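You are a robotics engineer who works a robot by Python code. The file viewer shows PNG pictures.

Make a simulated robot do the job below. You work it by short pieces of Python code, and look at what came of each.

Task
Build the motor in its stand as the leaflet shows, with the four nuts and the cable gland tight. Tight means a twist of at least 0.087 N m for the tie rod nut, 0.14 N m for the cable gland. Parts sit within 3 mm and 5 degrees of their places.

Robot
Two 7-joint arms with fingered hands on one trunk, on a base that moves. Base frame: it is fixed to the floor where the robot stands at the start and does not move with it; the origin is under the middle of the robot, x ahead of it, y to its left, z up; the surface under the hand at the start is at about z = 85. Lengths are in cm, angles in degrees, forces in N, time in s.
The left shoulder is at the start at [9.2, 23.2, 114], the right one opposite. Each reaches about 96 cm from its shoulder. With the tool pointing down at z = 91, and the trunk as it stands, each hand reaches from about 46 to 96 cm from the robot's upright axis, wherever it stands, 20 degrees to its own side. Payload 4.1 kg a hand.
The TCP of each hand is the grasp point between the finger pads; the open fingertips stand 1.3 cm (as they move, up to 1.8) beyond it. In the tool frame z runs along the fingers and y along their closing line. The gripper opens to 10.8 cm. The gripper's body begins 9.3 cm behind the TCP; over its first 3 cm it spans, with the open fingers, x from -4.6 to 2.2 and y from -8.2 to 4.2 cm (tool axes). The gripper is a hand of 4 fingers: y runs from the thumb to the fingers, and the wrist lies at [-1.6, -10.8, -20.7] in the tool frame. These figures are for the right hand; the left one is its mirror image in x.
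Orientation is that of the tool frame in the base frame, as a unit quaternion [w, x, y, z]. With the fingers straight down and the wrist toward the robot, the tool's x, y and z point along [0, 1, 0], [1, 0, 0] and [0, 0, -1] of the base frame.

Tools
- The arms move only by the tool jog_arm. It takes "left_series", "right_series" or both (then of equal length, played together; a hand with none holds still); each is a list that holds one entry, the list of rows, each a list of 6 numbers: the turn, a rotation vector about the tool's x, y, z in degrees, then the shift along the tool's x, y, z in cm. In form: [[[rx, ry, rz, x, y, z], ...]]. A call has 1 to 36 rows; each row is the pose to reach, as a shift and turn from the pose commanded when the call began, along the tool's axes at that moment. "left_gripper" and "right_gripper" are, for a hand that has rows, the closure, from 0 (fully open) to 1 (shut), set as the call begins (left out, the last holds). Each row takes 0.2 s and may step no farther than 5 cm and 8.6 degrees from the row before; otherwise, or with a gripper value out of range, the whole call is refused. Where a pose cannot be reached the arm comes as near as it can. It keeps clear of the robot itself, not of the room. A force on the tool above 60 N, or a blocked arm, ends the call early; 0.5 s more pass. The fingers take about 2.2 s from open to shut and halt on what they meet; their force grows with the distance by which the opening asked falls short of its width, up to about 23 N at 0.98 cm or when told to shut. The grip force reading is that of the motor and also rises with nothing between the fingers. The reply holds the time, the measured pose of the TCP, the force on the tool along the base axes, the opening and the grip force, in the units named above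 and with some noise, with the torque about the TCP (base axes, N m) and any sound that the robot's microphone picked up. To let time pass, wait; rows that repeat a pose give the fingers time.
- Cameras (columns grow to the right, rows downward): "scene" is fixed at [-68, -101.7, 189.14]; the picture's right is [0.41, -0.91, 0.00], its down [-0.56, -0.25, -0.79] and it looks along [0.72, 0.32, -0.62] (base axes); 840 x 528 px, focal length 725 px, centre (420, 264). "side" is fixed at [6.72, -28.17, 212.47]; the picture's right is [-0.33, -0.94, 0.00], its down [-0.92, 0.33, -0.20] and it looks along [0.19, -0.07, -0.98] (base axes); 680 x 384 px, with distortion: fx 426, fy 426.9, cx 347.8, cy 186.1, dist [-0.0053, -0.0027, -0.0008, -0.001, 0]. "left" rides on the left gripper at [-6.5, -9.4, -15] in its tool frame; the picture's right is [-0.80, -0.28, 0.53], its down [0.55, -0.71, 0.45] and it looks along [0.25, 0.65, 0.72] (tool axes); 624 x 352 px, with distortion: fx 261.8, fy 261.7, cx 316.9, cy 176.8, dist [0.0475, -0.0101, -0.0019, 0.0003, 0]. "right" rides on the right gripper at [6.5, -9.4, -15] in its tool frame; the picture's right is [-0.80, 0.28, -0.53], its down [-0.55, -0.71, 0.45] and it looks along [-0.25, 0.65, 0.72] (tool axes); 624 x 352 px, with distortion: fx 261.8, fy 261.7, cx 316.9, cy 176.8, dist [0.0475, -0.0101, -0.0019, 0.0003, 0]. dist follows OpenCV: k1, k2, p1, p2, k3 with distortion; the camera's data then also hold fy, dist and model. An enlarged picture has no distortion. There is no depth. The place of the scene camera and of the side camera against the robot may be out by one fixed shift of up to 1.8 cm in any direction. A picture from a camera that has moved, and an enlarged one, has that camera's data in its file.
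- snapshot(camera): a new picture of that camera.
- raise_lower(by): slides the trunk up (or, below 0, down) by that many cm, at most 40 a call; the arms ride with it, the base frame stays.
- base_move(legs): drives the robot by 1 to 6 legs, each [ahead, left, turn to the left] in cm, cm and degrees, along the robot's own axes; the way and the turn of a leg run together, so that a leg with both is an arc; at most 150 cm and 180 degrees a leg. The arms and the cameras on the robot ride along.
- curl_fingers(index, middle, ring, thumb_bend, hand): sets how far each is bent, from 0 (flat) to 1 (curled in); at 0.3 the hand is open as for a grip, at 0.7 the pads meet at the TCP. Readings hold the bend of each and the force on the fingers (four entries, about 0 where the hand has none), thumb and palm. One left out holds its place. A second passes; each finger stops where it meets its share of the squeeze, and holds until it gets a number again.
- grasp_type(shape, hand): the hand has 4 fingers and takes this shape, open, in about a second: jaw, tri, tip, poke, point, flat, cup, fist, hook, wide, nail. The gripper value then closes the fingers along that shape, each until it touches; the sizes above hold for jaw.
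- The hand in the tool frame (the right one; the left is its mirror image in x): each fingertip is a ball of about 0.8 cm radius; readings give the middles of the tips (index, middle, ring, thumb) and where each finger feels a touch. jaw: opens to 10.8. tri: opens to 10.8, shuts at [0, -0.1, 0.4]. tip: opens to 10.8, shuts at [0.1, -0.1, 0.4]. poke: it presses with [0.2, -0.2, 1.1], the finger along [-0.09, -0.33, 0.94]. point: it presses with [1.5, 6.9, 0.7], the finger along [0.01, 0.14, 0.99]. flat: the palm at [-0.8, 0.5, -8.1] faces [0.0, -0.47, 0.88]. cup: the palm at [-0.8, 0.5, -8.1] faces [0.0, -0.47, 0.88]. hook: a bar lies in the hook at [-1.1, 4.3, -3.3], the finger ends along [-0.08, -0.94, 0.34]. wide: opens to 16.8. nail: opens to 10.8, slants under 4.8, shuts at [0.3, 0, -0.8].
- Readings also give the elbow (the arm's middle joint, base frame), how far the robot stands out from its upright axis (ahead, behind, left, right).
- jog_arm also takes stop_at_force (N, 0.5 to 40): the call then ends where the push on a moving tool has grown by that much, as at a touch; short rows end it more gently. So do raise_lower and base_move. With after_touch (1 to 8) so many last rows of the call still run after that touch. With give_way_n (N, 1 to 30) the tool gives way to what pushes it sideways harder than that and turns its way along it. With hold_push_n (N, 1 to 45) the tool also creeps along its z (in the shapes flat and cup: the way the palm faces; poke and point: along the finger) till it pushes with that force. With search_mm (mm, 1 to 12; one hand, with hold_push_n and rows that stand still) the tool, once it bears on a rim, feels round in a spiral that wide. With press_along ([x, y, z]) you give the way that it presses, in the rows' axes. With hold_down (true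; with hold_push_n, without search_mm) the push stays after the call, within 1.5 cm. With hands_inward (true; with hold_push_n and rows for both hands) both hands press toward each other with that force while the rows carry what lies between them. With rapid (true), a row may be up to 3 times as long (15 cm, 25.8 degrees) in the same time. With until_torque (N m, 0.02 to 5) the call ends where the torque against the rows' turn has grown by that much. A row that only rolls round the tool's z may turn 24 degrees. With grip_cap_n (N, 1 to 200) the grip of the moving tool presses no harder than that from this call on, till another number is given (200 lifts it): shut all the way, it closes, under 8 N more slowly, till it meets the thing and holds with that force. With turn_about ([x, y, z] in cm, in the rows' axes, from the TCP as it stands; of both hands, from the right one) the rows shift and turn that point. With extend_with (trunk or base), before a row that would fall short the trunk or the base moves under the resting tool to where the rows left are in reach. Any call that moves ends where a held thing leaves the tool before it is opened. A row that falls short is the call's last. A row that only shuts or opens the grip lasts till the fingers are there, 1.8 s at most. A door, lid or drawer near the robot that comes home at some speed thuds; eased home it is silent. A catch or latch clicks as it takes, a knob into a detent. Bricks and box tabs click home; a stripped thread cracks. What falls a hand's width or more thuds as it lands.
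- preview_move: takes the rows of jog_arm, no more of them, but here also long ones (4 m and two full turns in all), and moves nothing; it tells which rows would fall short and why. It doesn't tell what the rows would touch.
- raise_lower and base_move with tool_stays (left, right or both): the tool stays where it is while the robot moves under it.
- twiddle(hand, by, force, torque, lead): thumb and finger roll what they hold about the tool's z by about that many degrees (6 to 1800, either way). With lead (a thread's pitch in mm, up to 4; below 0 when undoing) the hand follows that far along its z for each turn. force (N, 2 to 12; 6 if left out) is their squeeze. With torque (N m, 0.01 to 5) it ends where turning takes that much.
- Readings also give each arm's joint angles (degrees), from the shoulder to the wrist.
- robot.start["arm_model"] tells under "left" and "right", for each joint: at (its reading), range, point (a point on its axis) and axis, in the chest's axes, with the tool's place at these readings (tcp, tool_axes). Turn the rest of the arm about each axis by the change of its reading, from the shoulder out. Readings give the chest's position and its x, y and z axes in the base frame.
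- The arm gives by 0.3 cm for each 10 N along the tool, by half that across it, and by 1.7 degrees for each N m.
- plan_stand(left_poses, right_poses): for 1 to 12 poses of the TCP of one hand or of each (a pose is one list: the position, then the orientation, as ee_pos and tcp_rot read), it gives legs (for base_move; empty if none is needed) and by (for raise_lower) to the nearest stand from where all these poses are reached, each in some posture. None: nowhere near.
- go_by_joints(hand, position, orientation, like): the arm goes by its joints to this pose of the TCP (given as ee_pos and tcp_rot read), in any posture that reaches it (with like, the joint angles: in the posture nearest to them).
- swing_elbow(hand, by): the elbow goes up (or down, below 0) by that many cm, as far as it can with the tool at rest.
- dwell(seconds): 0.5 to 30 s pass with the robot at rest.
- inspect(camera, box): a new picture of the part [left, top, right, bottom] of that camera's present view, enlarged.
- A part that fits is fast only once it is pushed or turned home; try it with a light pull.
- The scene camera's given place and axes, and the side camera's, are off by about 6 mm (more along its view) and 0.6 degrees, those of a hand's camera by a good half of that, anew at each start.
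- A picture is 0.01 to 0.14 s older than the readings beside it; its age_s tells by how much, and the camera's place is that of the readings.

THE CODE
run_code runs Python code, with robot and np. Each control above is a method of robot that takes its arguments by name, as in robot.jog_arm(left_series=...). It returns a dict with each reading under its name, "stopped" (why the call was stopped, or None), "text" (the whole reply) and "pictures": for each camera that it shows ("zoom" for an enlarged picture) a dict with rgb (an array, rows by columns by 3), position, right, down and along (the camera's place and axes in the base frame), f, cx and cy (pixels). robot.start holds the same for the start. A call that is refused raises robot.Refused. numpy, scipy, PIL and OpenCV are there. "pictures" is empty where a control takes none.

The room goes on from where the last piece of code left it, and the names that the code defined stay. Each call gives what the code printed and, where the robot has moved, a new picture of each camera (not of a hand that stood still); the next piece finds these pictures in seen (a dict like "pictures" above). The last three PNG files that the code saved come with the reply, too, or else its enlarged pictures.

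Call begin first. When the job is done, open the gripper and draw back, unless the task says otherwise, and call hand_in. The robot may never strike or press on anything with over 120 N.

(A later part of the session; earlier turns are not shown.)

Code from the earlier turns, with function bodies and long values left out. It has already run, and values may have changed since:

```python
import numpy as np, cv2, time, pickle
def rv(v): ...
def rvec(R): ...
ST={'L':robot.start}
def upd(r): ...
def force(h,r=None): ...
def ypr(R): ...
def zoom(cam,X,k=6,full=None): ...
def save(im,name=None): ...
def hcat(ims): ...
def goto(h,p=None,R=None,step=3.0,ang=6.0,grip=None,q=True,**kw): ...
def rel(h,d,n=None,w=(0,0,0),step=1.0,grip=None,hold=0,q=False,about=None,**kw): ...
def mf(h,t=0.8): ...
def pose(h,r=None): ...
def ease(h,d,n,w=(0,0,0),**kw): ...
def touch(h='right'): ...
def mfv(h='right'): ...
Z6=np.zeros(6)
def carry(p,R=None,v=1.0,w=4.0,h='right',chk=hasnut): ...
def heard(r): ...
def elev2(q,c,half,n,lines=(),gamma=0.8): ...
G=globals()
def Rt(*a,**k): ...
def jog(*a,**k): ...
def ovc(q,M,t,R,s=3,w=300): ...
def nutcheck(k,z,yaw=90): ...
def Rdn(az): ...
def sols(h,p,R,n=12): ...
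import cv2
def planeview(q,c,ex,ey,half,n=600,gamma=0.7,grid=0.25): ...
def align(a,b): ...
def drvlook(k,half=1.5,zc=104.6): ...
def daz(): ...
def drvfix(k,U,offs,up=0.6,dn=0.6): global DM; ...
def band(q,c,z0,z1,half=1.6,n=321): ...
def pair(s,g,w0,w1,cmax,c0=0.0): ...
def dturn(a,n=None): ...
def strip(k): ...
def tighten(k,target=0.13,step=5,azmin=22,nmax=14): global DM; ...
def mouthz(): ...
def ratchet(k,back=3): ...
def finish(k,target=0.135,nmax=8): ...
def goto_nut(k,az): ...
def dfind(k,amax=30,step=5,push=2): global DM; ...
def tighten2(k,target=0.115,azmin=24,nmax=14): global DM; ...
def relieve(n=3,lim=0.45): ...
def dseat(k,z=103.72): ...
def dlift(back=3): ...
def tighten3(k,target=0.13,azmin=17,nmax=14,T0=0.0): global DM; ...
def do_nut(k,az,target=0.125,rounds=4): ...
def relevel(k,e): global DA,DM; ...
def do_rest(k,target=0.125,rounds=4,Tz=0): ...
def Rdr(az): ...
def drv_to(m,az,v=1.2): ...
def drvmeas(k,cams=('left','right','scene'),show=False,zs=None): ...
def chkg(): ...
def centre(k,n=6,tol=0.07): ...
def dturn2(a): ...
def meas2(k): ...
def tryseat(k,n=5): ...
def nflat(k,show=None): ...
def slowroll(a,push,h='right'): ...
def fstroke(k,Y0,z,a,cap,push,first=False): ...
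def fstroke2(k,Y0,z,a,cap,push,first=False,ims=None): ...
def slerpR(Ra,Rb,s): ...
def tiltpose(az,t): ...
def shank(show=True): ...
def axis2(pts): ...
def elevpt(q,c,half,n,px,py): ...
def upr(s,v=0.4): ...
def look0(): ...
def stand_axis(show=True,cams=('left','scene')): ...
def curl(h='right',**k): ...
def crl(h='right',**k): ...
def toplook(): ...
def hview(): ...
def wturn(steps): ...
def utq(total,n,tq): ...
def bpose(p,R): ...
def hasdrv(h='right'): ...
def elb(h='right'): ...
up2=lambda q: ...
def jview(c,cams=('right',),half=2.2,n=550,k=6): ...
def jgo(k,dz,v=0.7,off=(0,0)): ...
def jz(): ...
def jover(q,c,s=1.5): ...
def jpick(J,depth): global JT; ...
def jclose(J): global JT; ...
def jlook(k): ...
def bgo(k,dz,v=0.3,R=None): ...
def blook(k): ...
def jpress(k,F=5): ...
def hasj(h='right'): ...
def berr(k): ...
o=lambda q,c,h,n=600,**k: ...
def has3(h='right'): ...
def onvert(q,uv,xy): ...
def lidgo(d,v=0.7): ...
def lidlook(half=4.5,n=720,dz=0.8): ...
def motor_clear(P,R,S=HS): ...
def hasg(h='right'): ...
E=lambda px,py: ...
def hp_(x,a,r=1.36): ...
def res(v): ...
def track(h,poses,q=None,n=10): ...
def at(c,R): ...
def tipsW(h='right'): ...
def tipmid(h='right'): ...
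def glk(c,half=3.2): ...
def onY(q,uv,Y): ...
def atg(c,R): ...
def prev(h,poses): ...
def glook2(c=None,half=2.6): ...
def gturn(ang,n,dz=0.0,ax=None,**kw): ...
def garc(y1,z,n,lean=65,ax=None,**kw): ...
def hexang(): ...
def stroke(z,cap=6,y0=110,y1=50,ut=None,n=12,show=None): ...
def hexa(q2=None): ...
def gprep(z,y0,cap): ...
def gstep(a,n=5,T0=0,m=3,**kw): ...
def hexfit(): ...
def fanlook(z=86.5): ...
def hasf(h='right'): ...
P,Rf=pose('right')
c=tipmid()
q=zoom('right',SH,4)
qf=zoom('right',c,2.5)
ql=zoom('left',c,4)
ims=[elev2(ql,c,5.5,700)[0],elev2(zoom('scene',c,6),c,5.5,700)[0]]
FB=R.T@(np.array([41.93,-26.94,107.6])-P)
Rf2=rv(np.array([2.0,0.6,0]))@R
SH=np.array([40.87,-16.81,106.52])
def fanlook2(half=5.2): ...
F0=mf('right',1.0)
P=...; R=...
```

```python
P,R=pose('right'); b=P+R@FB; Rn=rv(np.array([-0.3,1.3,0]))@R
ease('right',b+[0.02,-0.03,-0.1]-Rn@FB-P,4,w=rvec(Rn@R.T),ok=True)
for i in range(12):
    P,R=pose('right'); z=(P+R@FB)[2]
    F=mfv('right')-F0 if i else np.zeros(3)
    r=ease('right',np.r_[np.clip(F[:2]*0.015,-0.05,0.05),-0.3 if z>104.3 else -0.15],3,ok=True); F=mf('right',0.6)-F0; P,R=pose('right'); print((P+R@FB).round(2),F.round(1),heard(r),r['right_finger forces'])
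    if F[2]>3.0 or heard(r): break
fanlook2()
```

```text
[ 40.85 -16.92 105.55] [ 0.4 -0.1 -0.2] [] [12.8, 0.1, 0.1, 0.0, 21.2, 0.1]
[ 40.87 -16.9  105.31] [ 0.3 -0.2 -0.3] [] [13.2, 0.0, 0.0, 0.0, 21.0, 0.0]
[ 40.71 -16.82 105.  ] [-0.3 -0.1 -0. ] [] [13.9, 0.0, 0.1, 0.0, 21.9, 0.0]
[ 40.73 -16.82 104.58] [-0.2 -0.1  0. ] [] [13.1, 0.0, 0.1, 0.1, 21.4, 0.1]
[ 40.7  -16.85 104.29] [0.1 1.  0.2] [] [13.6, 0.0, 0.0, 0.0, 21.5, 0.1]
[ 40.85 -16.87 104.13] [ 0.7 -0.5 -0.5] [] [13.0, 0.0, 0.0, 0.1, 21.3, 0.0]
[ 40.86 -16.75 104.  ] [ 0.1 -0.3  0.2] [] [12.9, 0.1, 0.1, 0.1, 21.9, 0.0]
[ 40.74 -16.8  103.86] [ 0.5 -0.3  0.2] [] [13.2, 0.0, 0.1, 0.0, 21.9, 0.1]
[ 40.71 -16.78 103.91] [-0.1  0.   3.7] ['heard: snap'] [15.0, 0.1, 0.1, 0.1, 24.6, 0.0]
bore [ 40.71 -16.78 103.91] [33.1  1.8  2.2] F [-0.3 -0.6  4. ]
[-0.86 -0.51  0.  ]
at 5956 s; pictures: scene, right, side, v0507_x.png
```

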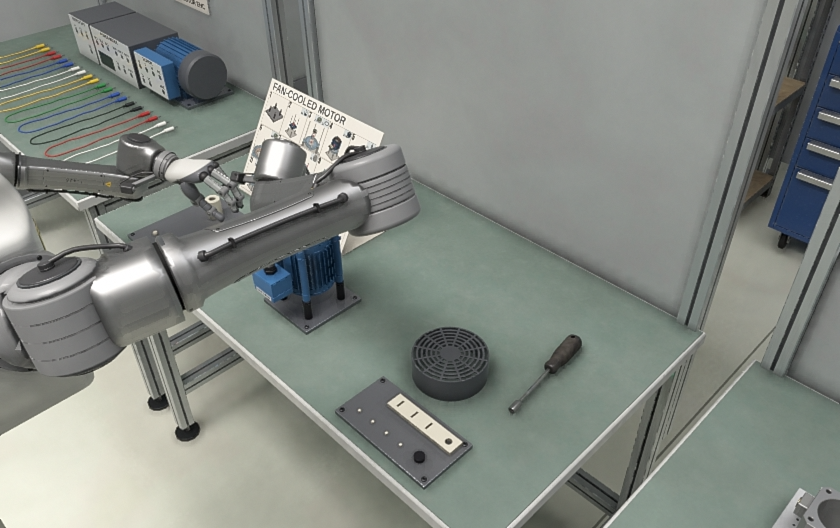

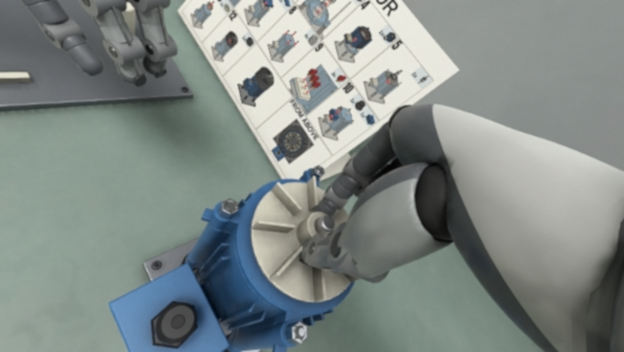

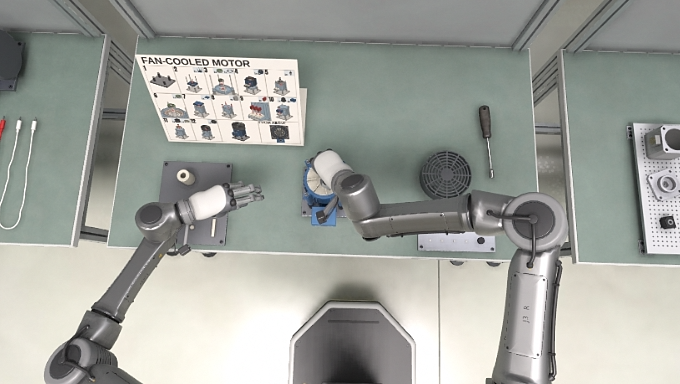

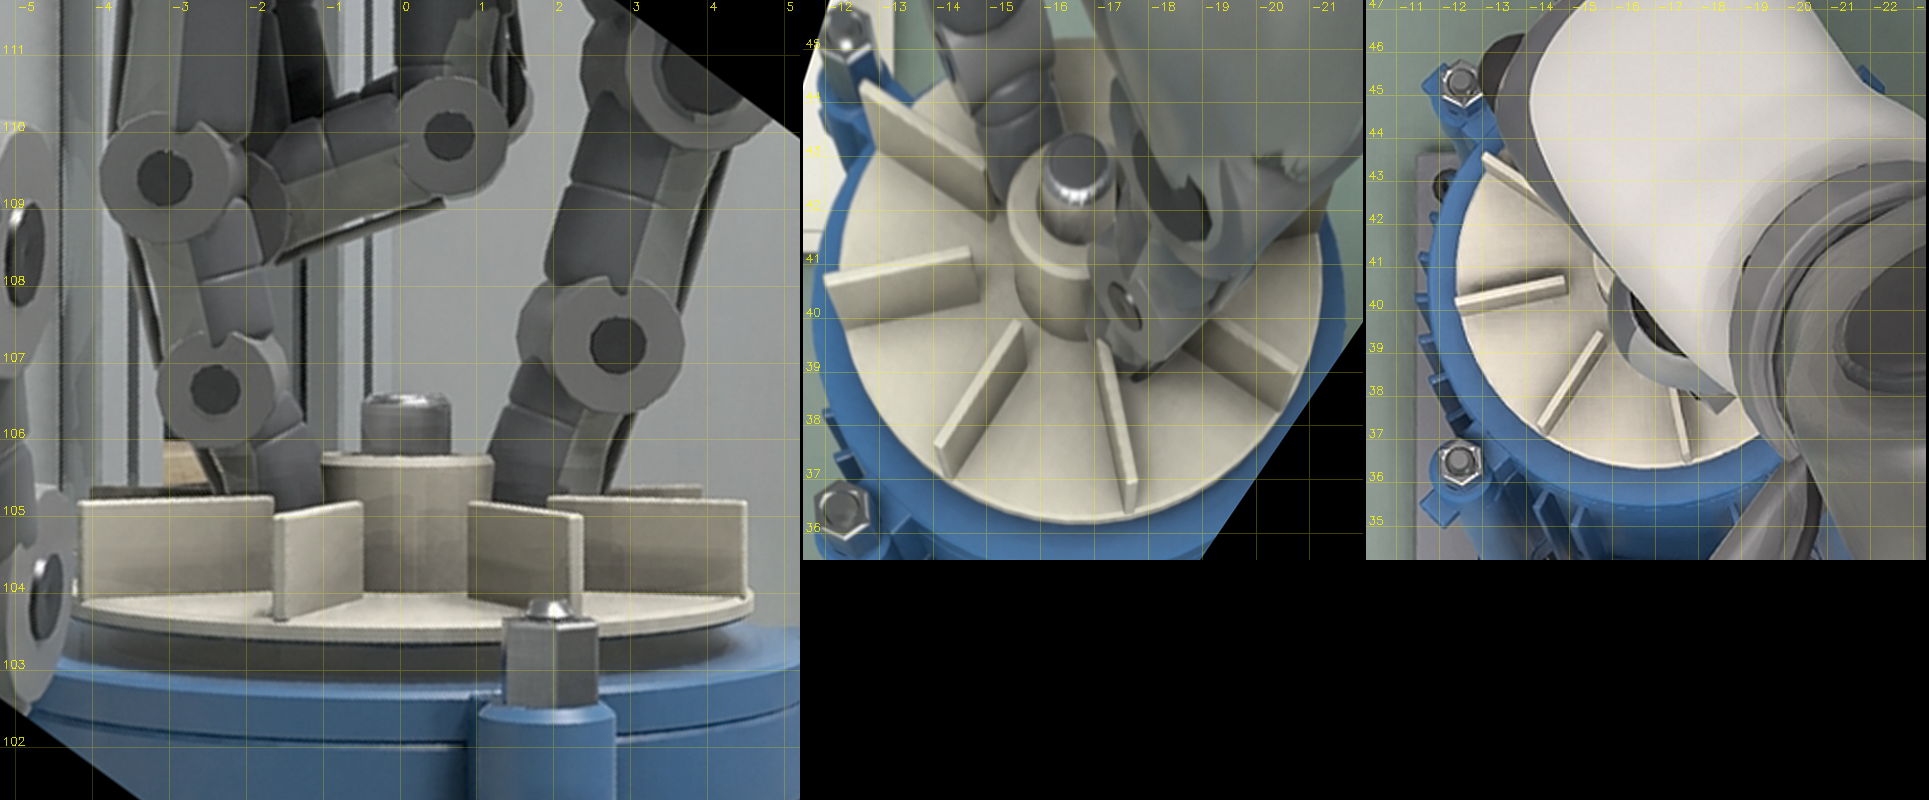

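```python
ease('right',[0,0,0.12],2,ok=True)
r=jog('right',[Z6]*6,grip=0.6,ok=True); print(r['right_gripper_width'],r['right_finger forces'],heard(r),force('right'))
r=ease('right',[0,0,5],10,ok=True,stop_at_force=5); print(r['stopped'],heard(r))
ql=zoom('left',SH,4); im,u=elev2(ql,SH,5.2,700); save(im)
goto('right',[34,-45,112],Rt(20,0,0))
CAP=np.array([27.5,-62.8,87.0])
goto('right',[28,-62,98],Rt(0,0,0))
print(ST['L']['right_joint angles'],elb('right'))
q=zoom('right',CAP,6); qs=zoom('side',CAP,6); qc=zoom('scene',CAP,6)
save(hcat([o(q,CAP,2.5,600),elev2(qc,CAP,2.5,600)[0],o(qs,CAP,2.5,600)]))
```

```text
4.57 [0.0, 0.0, 0.0, 0.0, 0.0, 0.0] [] [ 0.093  0.036 -0.3  ]
None []
[63.4, 87.9, -109.9, 132.5, 5.9, -46.6, 104.3] [  1.2 -86.7 137.9]
at 5967 s; pictures: scene, right, side, v0508_x.png, v0509_x.png
```

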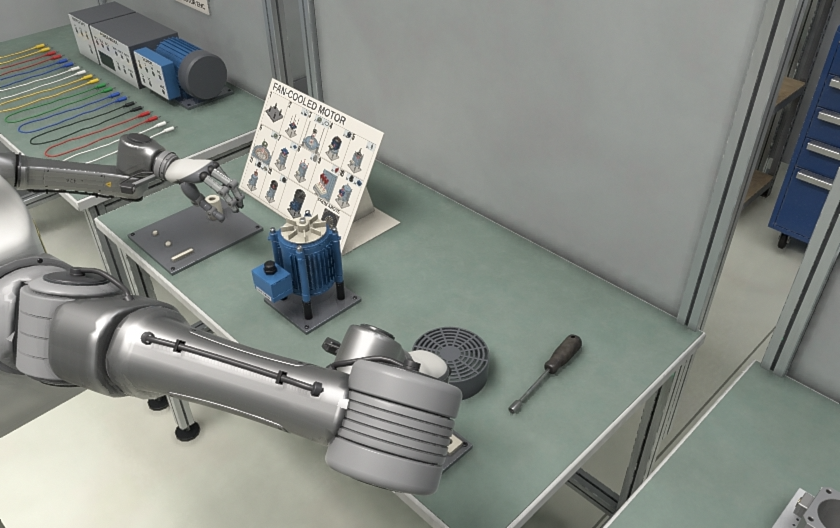

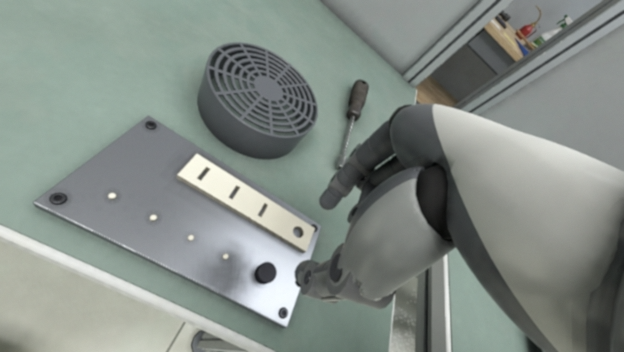

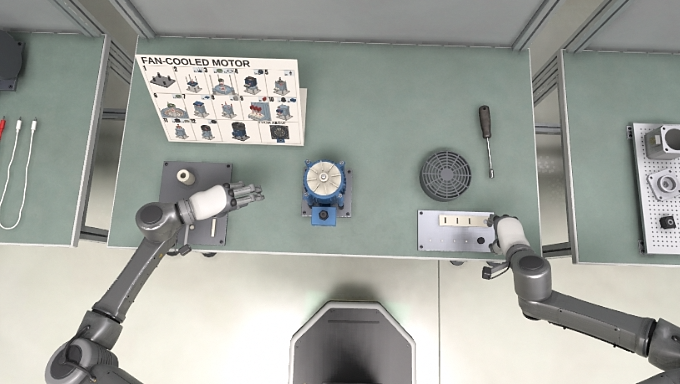

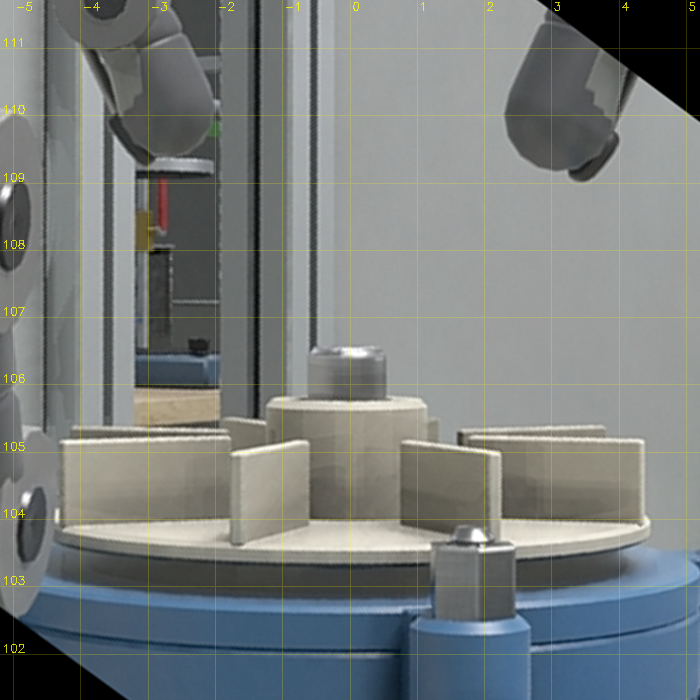

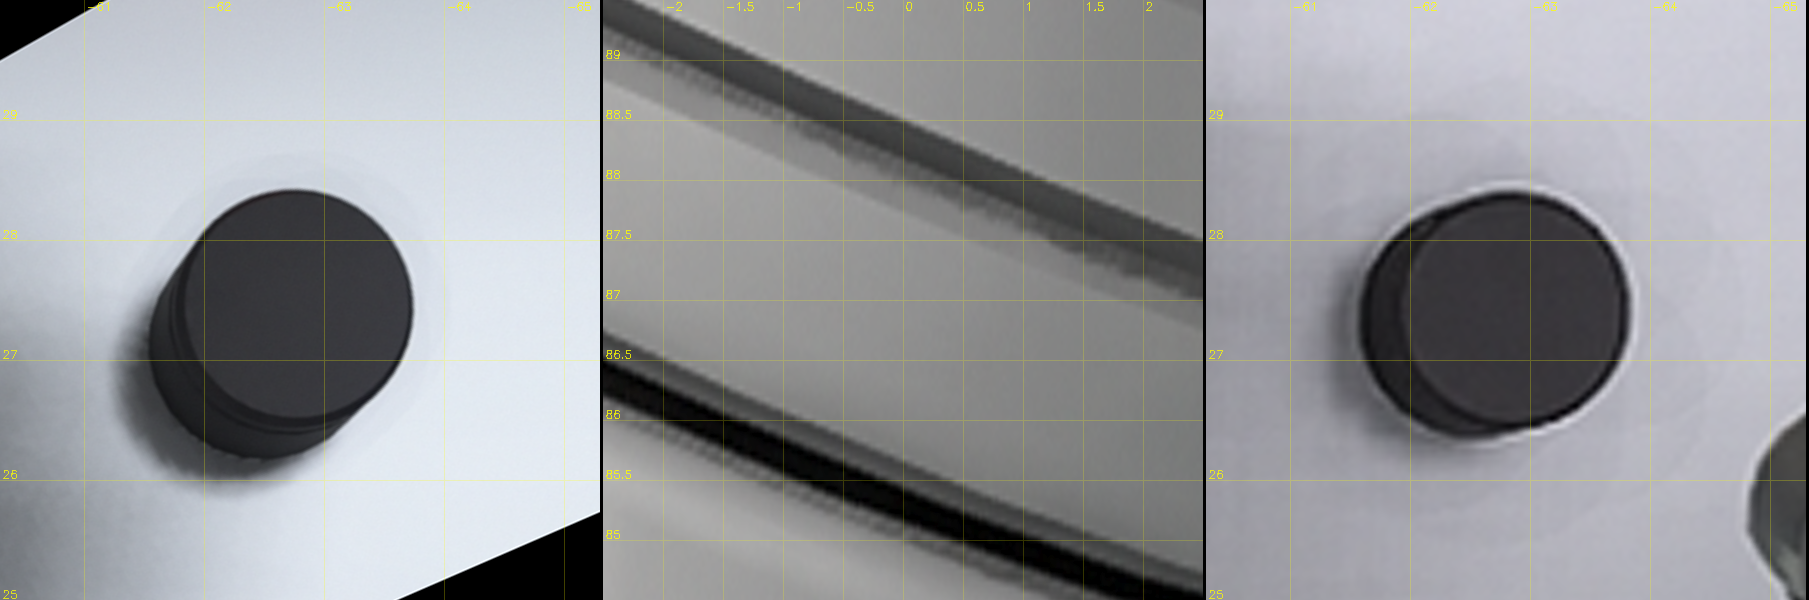

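```python
import types
fs=[k for k,v in G.items() if isinstance(v,types.FunctionType)]
r=robot.grasp_type(shape='tri',hand='right'); upd(r)
for g in (0.7,0.8,0.86):
    r=jog('right',[Z6]*4,grip=g,grip_cap_n=4,ok=True); upd(robot.dwell(seconds=0.5)); print(g,ST['L']['right_gripper_width'],ST['L']['right_fingertips'])
c=tipmid(); q=zoom('right',c,3); save(q['rgb'])
```

```text
0.7 3.07 [[0.97, 2.47, 0.55], [-0.83, 2.44, 0.4], [-2.73, -0.75, -5.91], [-0.18, -2.48, 0.33]]
0.8 2.24 [[0.92, 1.83, 0.48], [-0.9, 1.81, 0.41], [-2.7, -0.77, -5.98], [-0.03, -1.89, 0.27]]
0.86 1.66 [[0.91, 1.5, 0.47], [-0.99, 1.48, 0.4], [-2.7, -0.77, -5.98], [0.05, -1.62, 0.23]]
at 5975 s; pictures: scene, right, side, v0510_x.png
```

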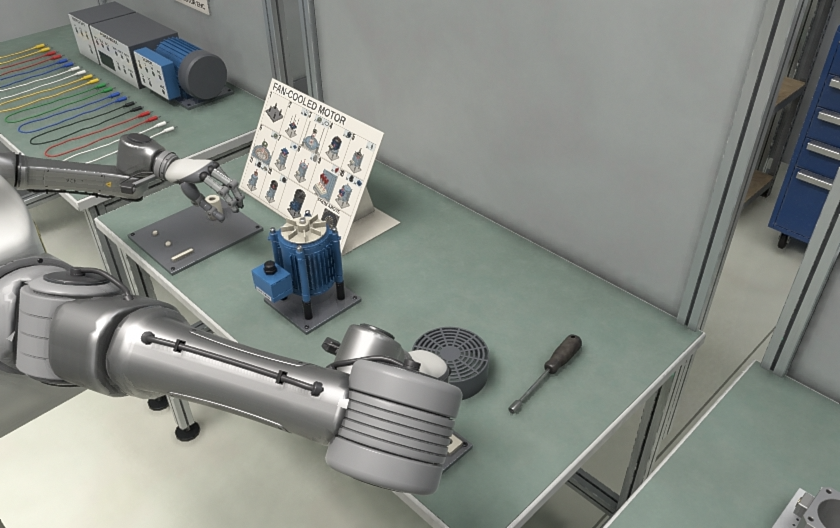

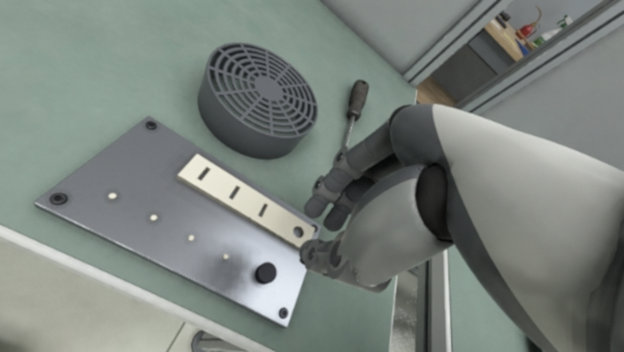

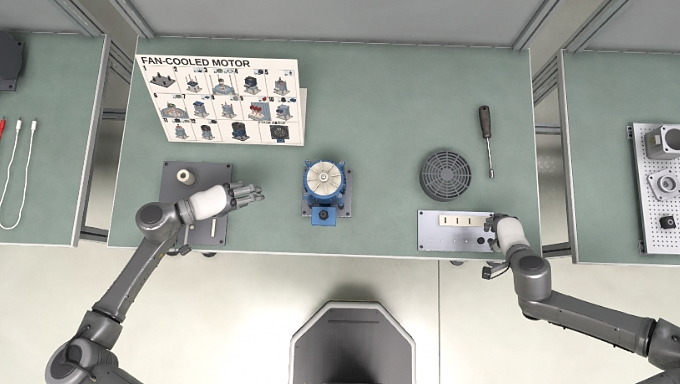

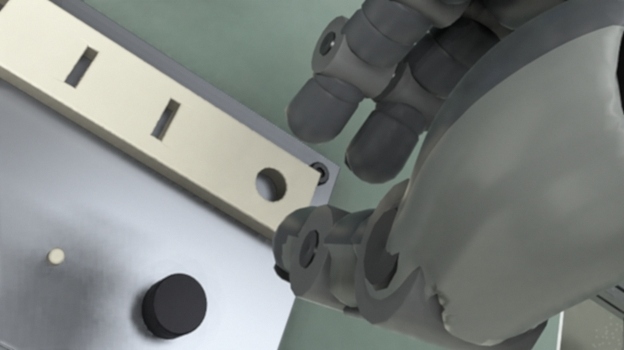

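```python
CAP=np.array([27.43,-62.75,87.12])
Rc=Rt(72,0.5,0); TC=np.array([0.0,0.06,0.37])
goto('right',CAP+[0,0,5]-Rc@TC,Rc,grip=0.73)
goto('right',CAP+[0,0,1.2]-Rc@TC,Rc,step=1.0)
upd(robot.dwell(seconds=0.5)); print(ST['L']['right_joint angles'],ST['L']['right_gripper_width'])
def caplook(c,half=3.2):
    q=zoom('right',c,4); im=o(q,c,half,700,gamma=0.6).copy(); tw=tipsW(); print(tw[[0,1,3]].round(2)); P,R=pose('right'); print('centre',(P+R@TC).round(2))
    for k in (0,1,3):
        X=tw[k]; cv2.circle(im,(int(350-(X[1]-c[1])*350/half),int(350-(X[0]-c[0])*350/half)),int(0.8*350/half),(0,255,0),1)
    save(hcat([im,cv2.resize((255*(q['rgb']/255.)**0.6).astype(np.uint8),None,fx=1.9,fy=1.9)]))
caplook(CAP)
```

```text
R p [ 27.34 -63.21  92.42] ypr [71.6  0.4 -0.2] F [ 0.1  0.  -0.2] T [0.02 0.01 0.  ] w 2.98 g 0.0 stop: None
    
[62.6, 79.3, -115.9, 99.1, -9.5, 20.5, 61.9] 2.98
[[ 27.11 -60.22  88.34]
 [ 28.96 -60.81  88.35]
 [ 26.77 -64.78  88.37]]
centre [ 27.35 -62.53  88.32]
at 5979 s; pictures: scene, right, side, v0511_x.png
```

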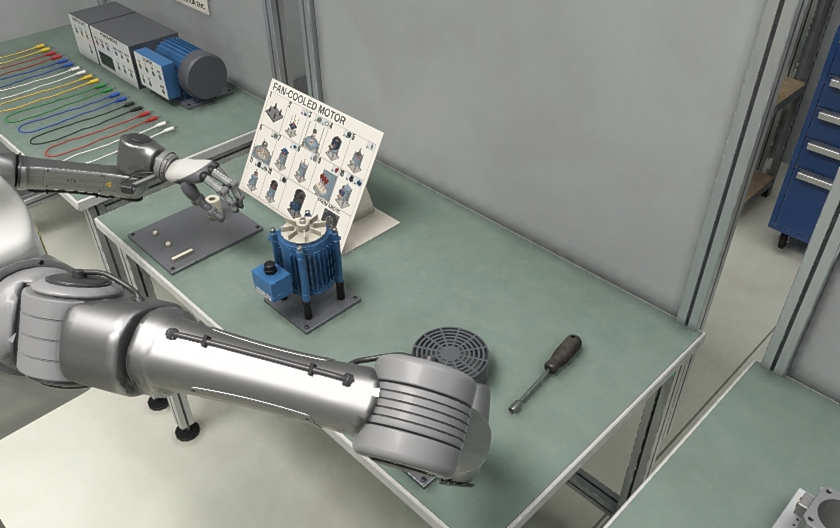

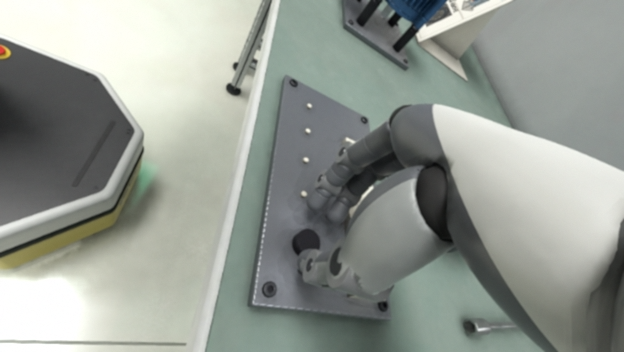

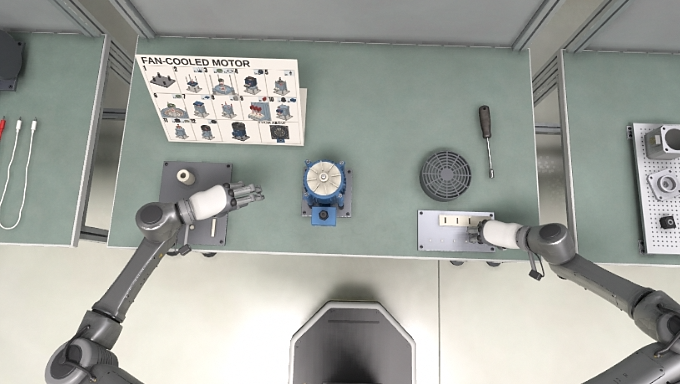

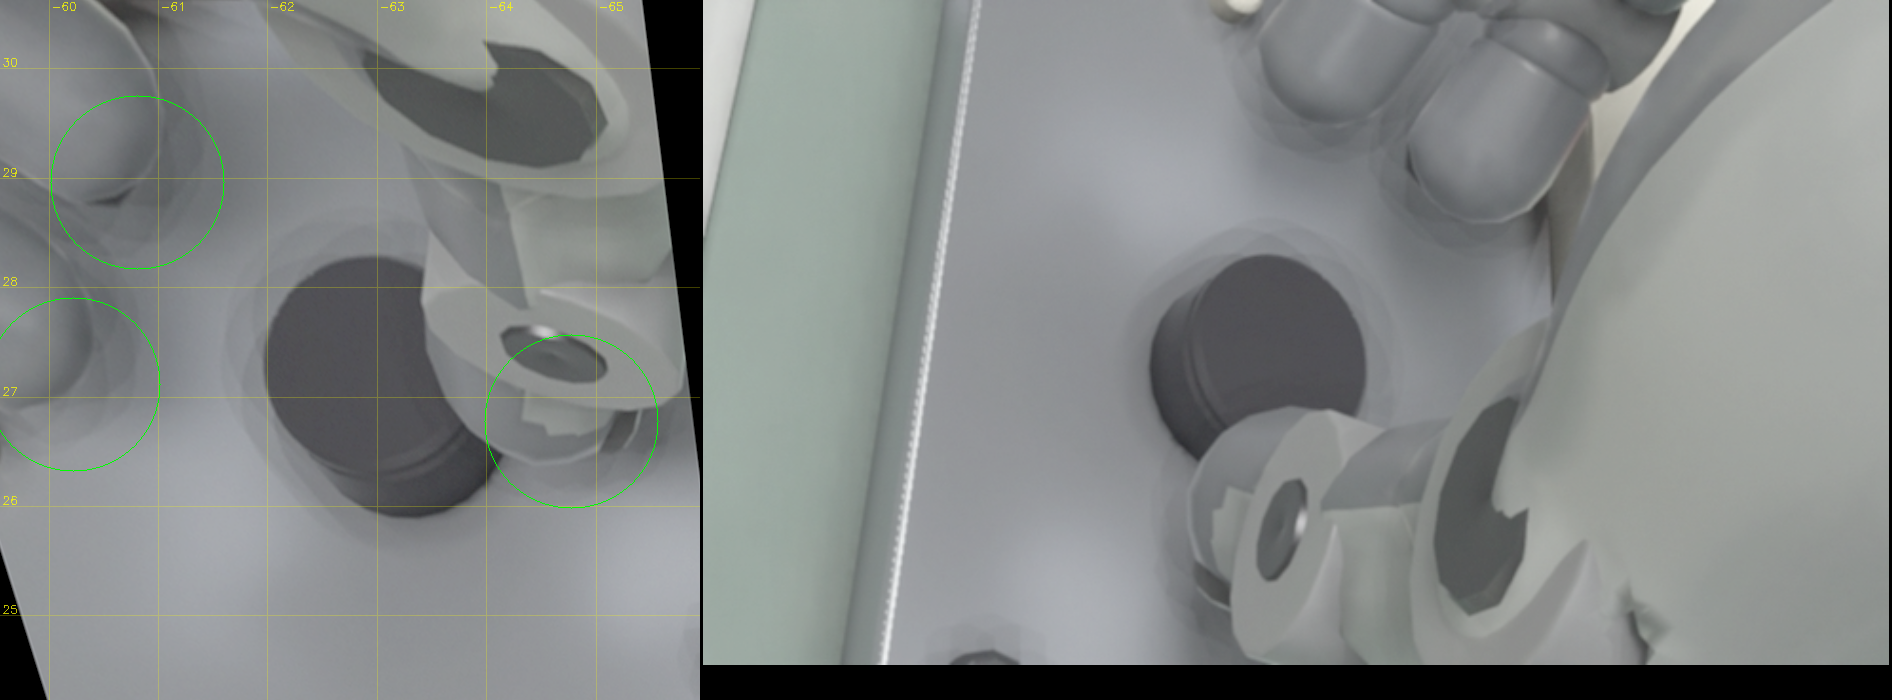

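```python
CAP=np.array([27.35,-62.88,87.12])
P,R=pose('right'); ease('right',np.r_[(CAP-P-R@TC)[:2]*0.8,-0.2],3,ok=True); upd(robot.dwell(seconds=0.5)); P,R=pose('right'); print(P+R@TC)
r=rel('right',np.r_[(CAP-P-R@TC)[:2]*0.5,86.7-(P+R@TC)[2]],10,stop_at_force=3,ok=True)
print(mf('right'),ST['L']['right_finger forces'],touch('right'))
caplook(CAP)
```

```text
[ 27.482 -62.804  88.231]
R p [ 27.24 -62.99  87.36] ypr [72.   0.5  0. ] F [ 0.2 -0.6  0.2] T [ 0.02 -0.02 -0.01] w 2.97 g 0.0 stop: stopped in row 10 (right hand): the force on the tool changed by as much as was asked; the commanded pose now lies on the row's line, as far along as the tool got
    stopped in row 10 (right hand): the force on the tool changed by as much as was asked; the commanded pose now lies on the row's line, as far along as the tool got
[ 0.147  0.314 -0.03 ] [0.1, 0.1, 0.1, 0.0, 0.0, 0.0] [[0.01, 1.56, 0.61], None, None, [0.08, -1.48, 0.4]]
[[ 27.02 -60.63  87.01]
 [ 28.87 -61.22  87.02]
 [ 26.69 -65.19  87.04]]
centre [ 27.26 -62.94  86.99]
at 5984 s; pictures: scene, right, side, v0512_x.png
```

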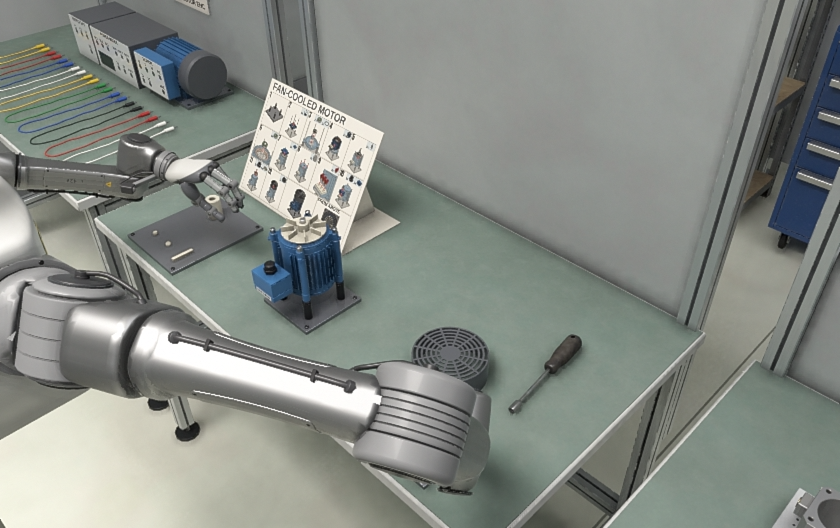

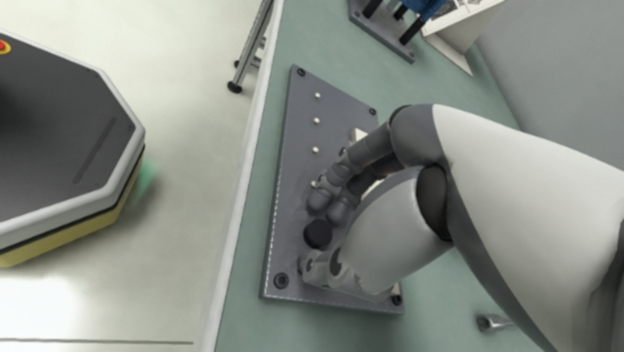

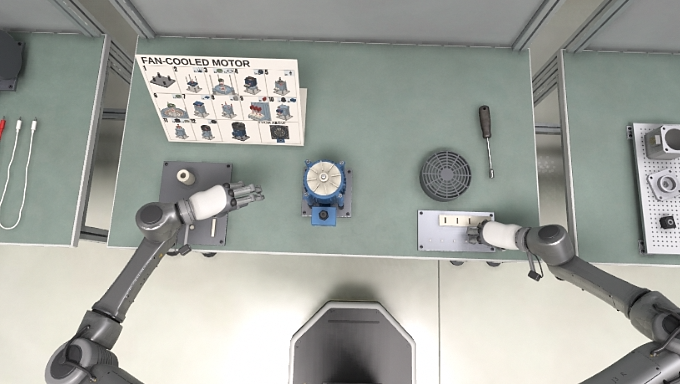

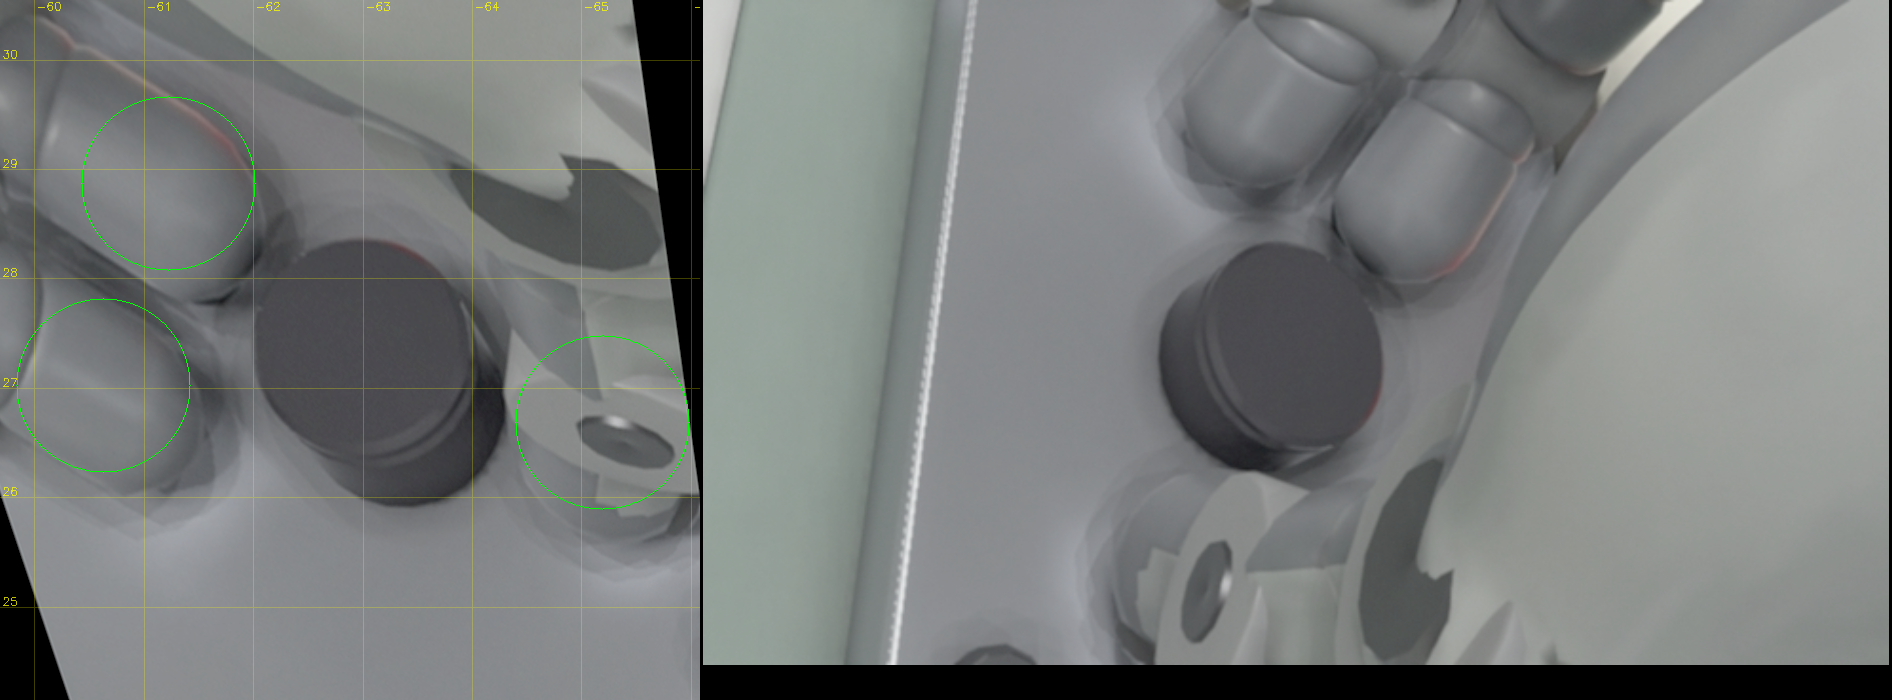

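```python
r=jog('right',[Z6]*5,hold_push_n=2,ok=True); print(tipsW()[[0,1,3]].round(2),r['right_finger forces'],touch('right'))
r=jog('right',[Z6]*7,grip=1.0,grip_cap_n=4,hold_push_n=1.5,ok=True); print(tipsW()[[0,1,3]].round(2),r['right_finger forces'],touch('right'),r['right_gripper_width'],force('right'))
r=ease('right',[0,0,0.7],5,ok=True); print(r['stopped'],r['right_finger forces'],touch('right'),r['right_gripper_width'],r['right_fingertips'])
P,R=pose('right'); c=P+R@TC; qa=zoom('right',c,5)
upd(robot.dwell(seconds=8)); r=ST['L']; print(r['right_finger forces'],touch('right'),r['right_gripper_width'],r['right_fingertips'])
qb=zoom('right',c,5); g6=lambda q:cv2.resize((255*(q['rgb']/255.)**0.6).astype(np.uint8),None,fx=1.5,fy=1.5)
save(hcat([g6(qa),g6(qb)]))
```

```text
[[ 27.04 -60.57  86.99]
 [ 28.89 -61.16  87.  ]
 [ 26.7  -65.13  87.04]] [0.1, 0.0, 0.1, 0.0, 2.2, 0.0] [None, None, None, [0.21, -2.76, 1.31]]
[[ 26.7  -61.59  87.01]
 [ 28.47 -61.86  87.  ]
 [ 26.76 -64.64  87.07]] [1.4, 2.2, 0.1, 0.0, 6.2, 0.0] [[0.5, 0.66, 0.37], [-0.56, 0.86, 0.41], None, [0.05, -1.52, 0.84]] 1.25 [ 0.078 -1.041  2.8  ]
None [1.6, 2.5, 0.1, 0.1, 3.5, 0.0] [[0.53, 0.68, 0.37], [-0.63, 0.9, 0.44], None, [-0.09, -1.02, 0.45]] 1.2 [[0.94, 1.12, 0.38], [-0.83, 1.41, 0.39], [-2.6, -0.59, -6.76], [0.06, -1.61, 0.28]]
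[1.6, 2.9, 0.1, 0.1, 4.1, 0.0] [[0.5, 0.7, 0.33], [-0.61, 0.84, 0.4], None, [0.05, -1.01, 0.29]] 1.34 [[0.94, 1.12, 0.38], [-0.83, 1.41, 0.39], [-2.64, -0.55, -6.86], [0.06, -1.61, 0.28]]
at 5997 s; pictures: scene, right, side, v0513_x.png
```

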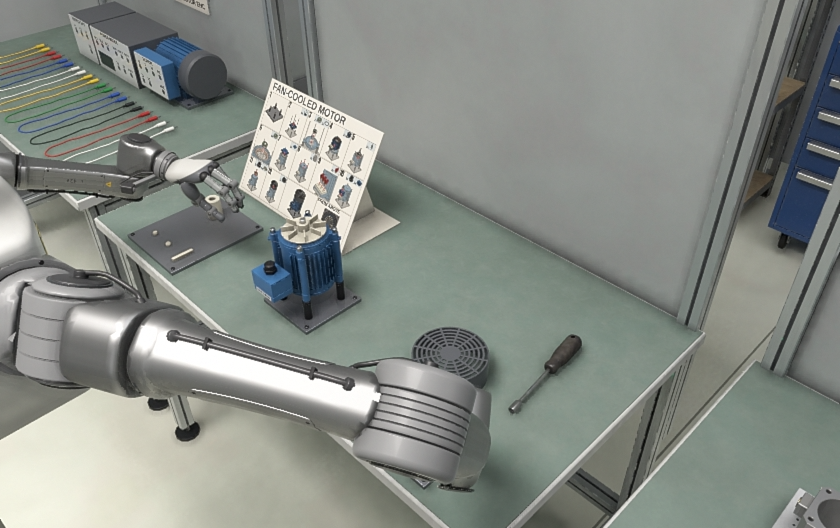

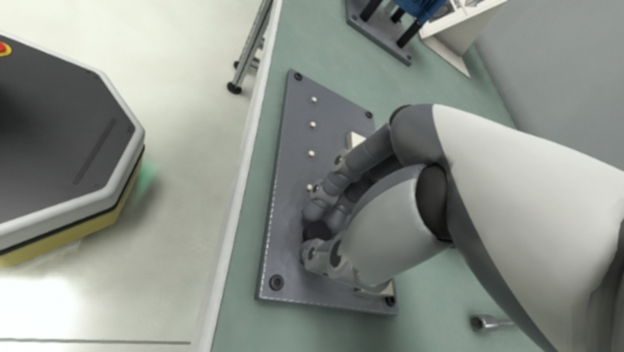

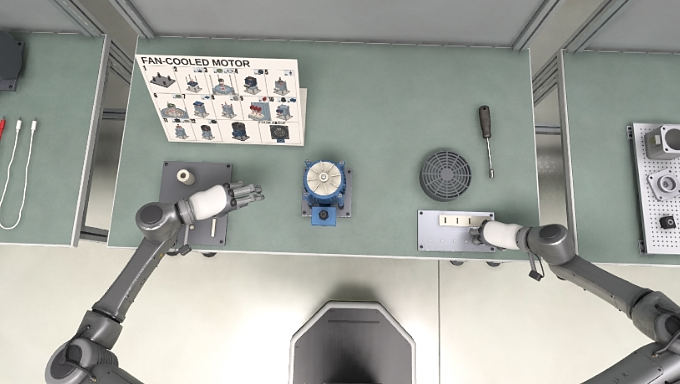

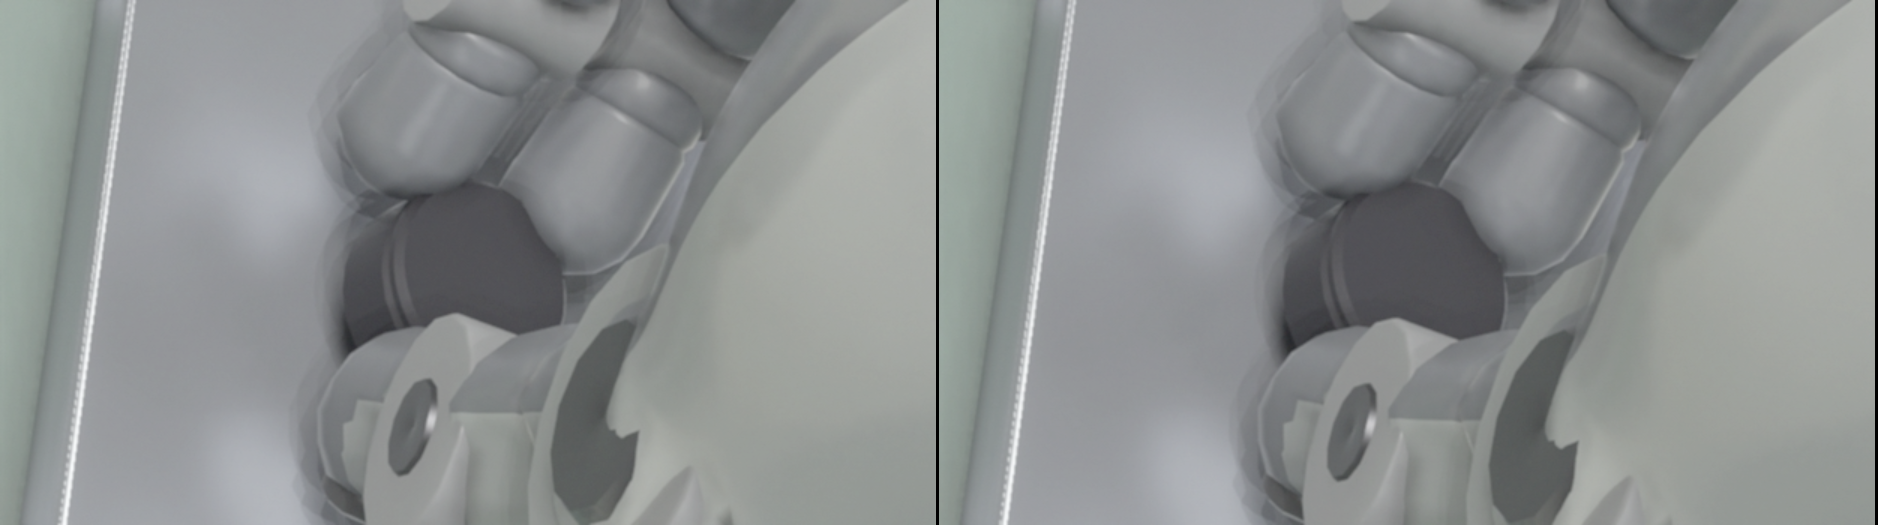

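```python
def hasc(h='right'):
    f=ST['L'][h+'_finger forces']; t=np.array(ST['L'][h+'_fingertips']); return f[0]+f[1]>1.5 and f[4]>1.5 and (t[0,1]+t[1,1])/2-t[3,1]>2.3
Rc2=Rt(33,0.5,0)
carry([29,-58,91],Rt(65,0.5,0),v=1.0,chk=hasc)
carry([32,-42,92],Rt(45,0.5,0),v=1.3,chk=hasc)
carry([40,-33,98],Rc2,v=1.3,chk=hasc)
carry([41,-28,109.5],Rc2,v=1.3,chk=hasc)
carry([40.8,-16.85,109.2],Rc2,v=1.0,chk=hasc)
upd(robot.dwell(seconds=0.5)); print(ST['L']['right_joint angles'],ST['L']['right_fingertips'])
def caplook2(half=2.6):
    P,R=pose('right'); c=P+R@TC; print('centre',c.round(2),ypr(R).round(1))
    m=np.r_[SH[:2],max(106.6,(c[2]+106)/2)]
    ql=zoom('left',m,6); im,u=elev2(ql,m,half,750,gamma=0.55); qr=zoom('right',m,4)
    save(hcat([im,cv2.resize((255*(qr['rgb']/255.)**0.6).astype(np.uint8),None,fx=1.9,fy=1.9)])); return ql,qr
ql,qr=caplook2()
```

```text
carry [ 28.98 -58.    90.99]  [] [[0.52, 0.77, 0.37], [-0.57, 0.91, 0.43], None, [-0.07, -0.98, 0.37]] 1.6 4.0
carry [ 32.21 -42.09  92.02]  [] [[0.48, 0.71, 0.32], [-0.68, 0.93, 0.45], None, [-0.11, -0.97, 0.25]] 1.6 3.9
carry [ 39.86 -33.    97.96]  [] [[0.52, 0.71, 0.36], [-0.6, 0.96, 0.43], None, [-0.07, -0.92, 0.25]] 1.6 4.0
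carry [ 40.99 -28.2  109.53]  [] [[0.54, 0.75, 0.44], [-0.61, 0.93, 0.39], None, [-0.1, -1.07, 0.29]] 1.7 4.0
carry [ 40.81 -16.67 109.19]  [] [[0.52, 0.67, 0.35], [-0.64, 0.83, 0.41], None, [-0.05, -1.02, 0.36]] 1.6 3.9
[106.6, 30.5, -114.2, 107.5, 47.2, -38.6, 95.8] [[0.94, 1.12, 0.38], [-0.83, 1.41, 0.39], [-2.64, -0.55, -6.86], [0.06, -1.61, 0.28]]
centre [ 40.85 -16.63 108.82] [33.2  0.4  0.2]
at 6016 s; pictures: scene, right, side, v0514_x.png
```

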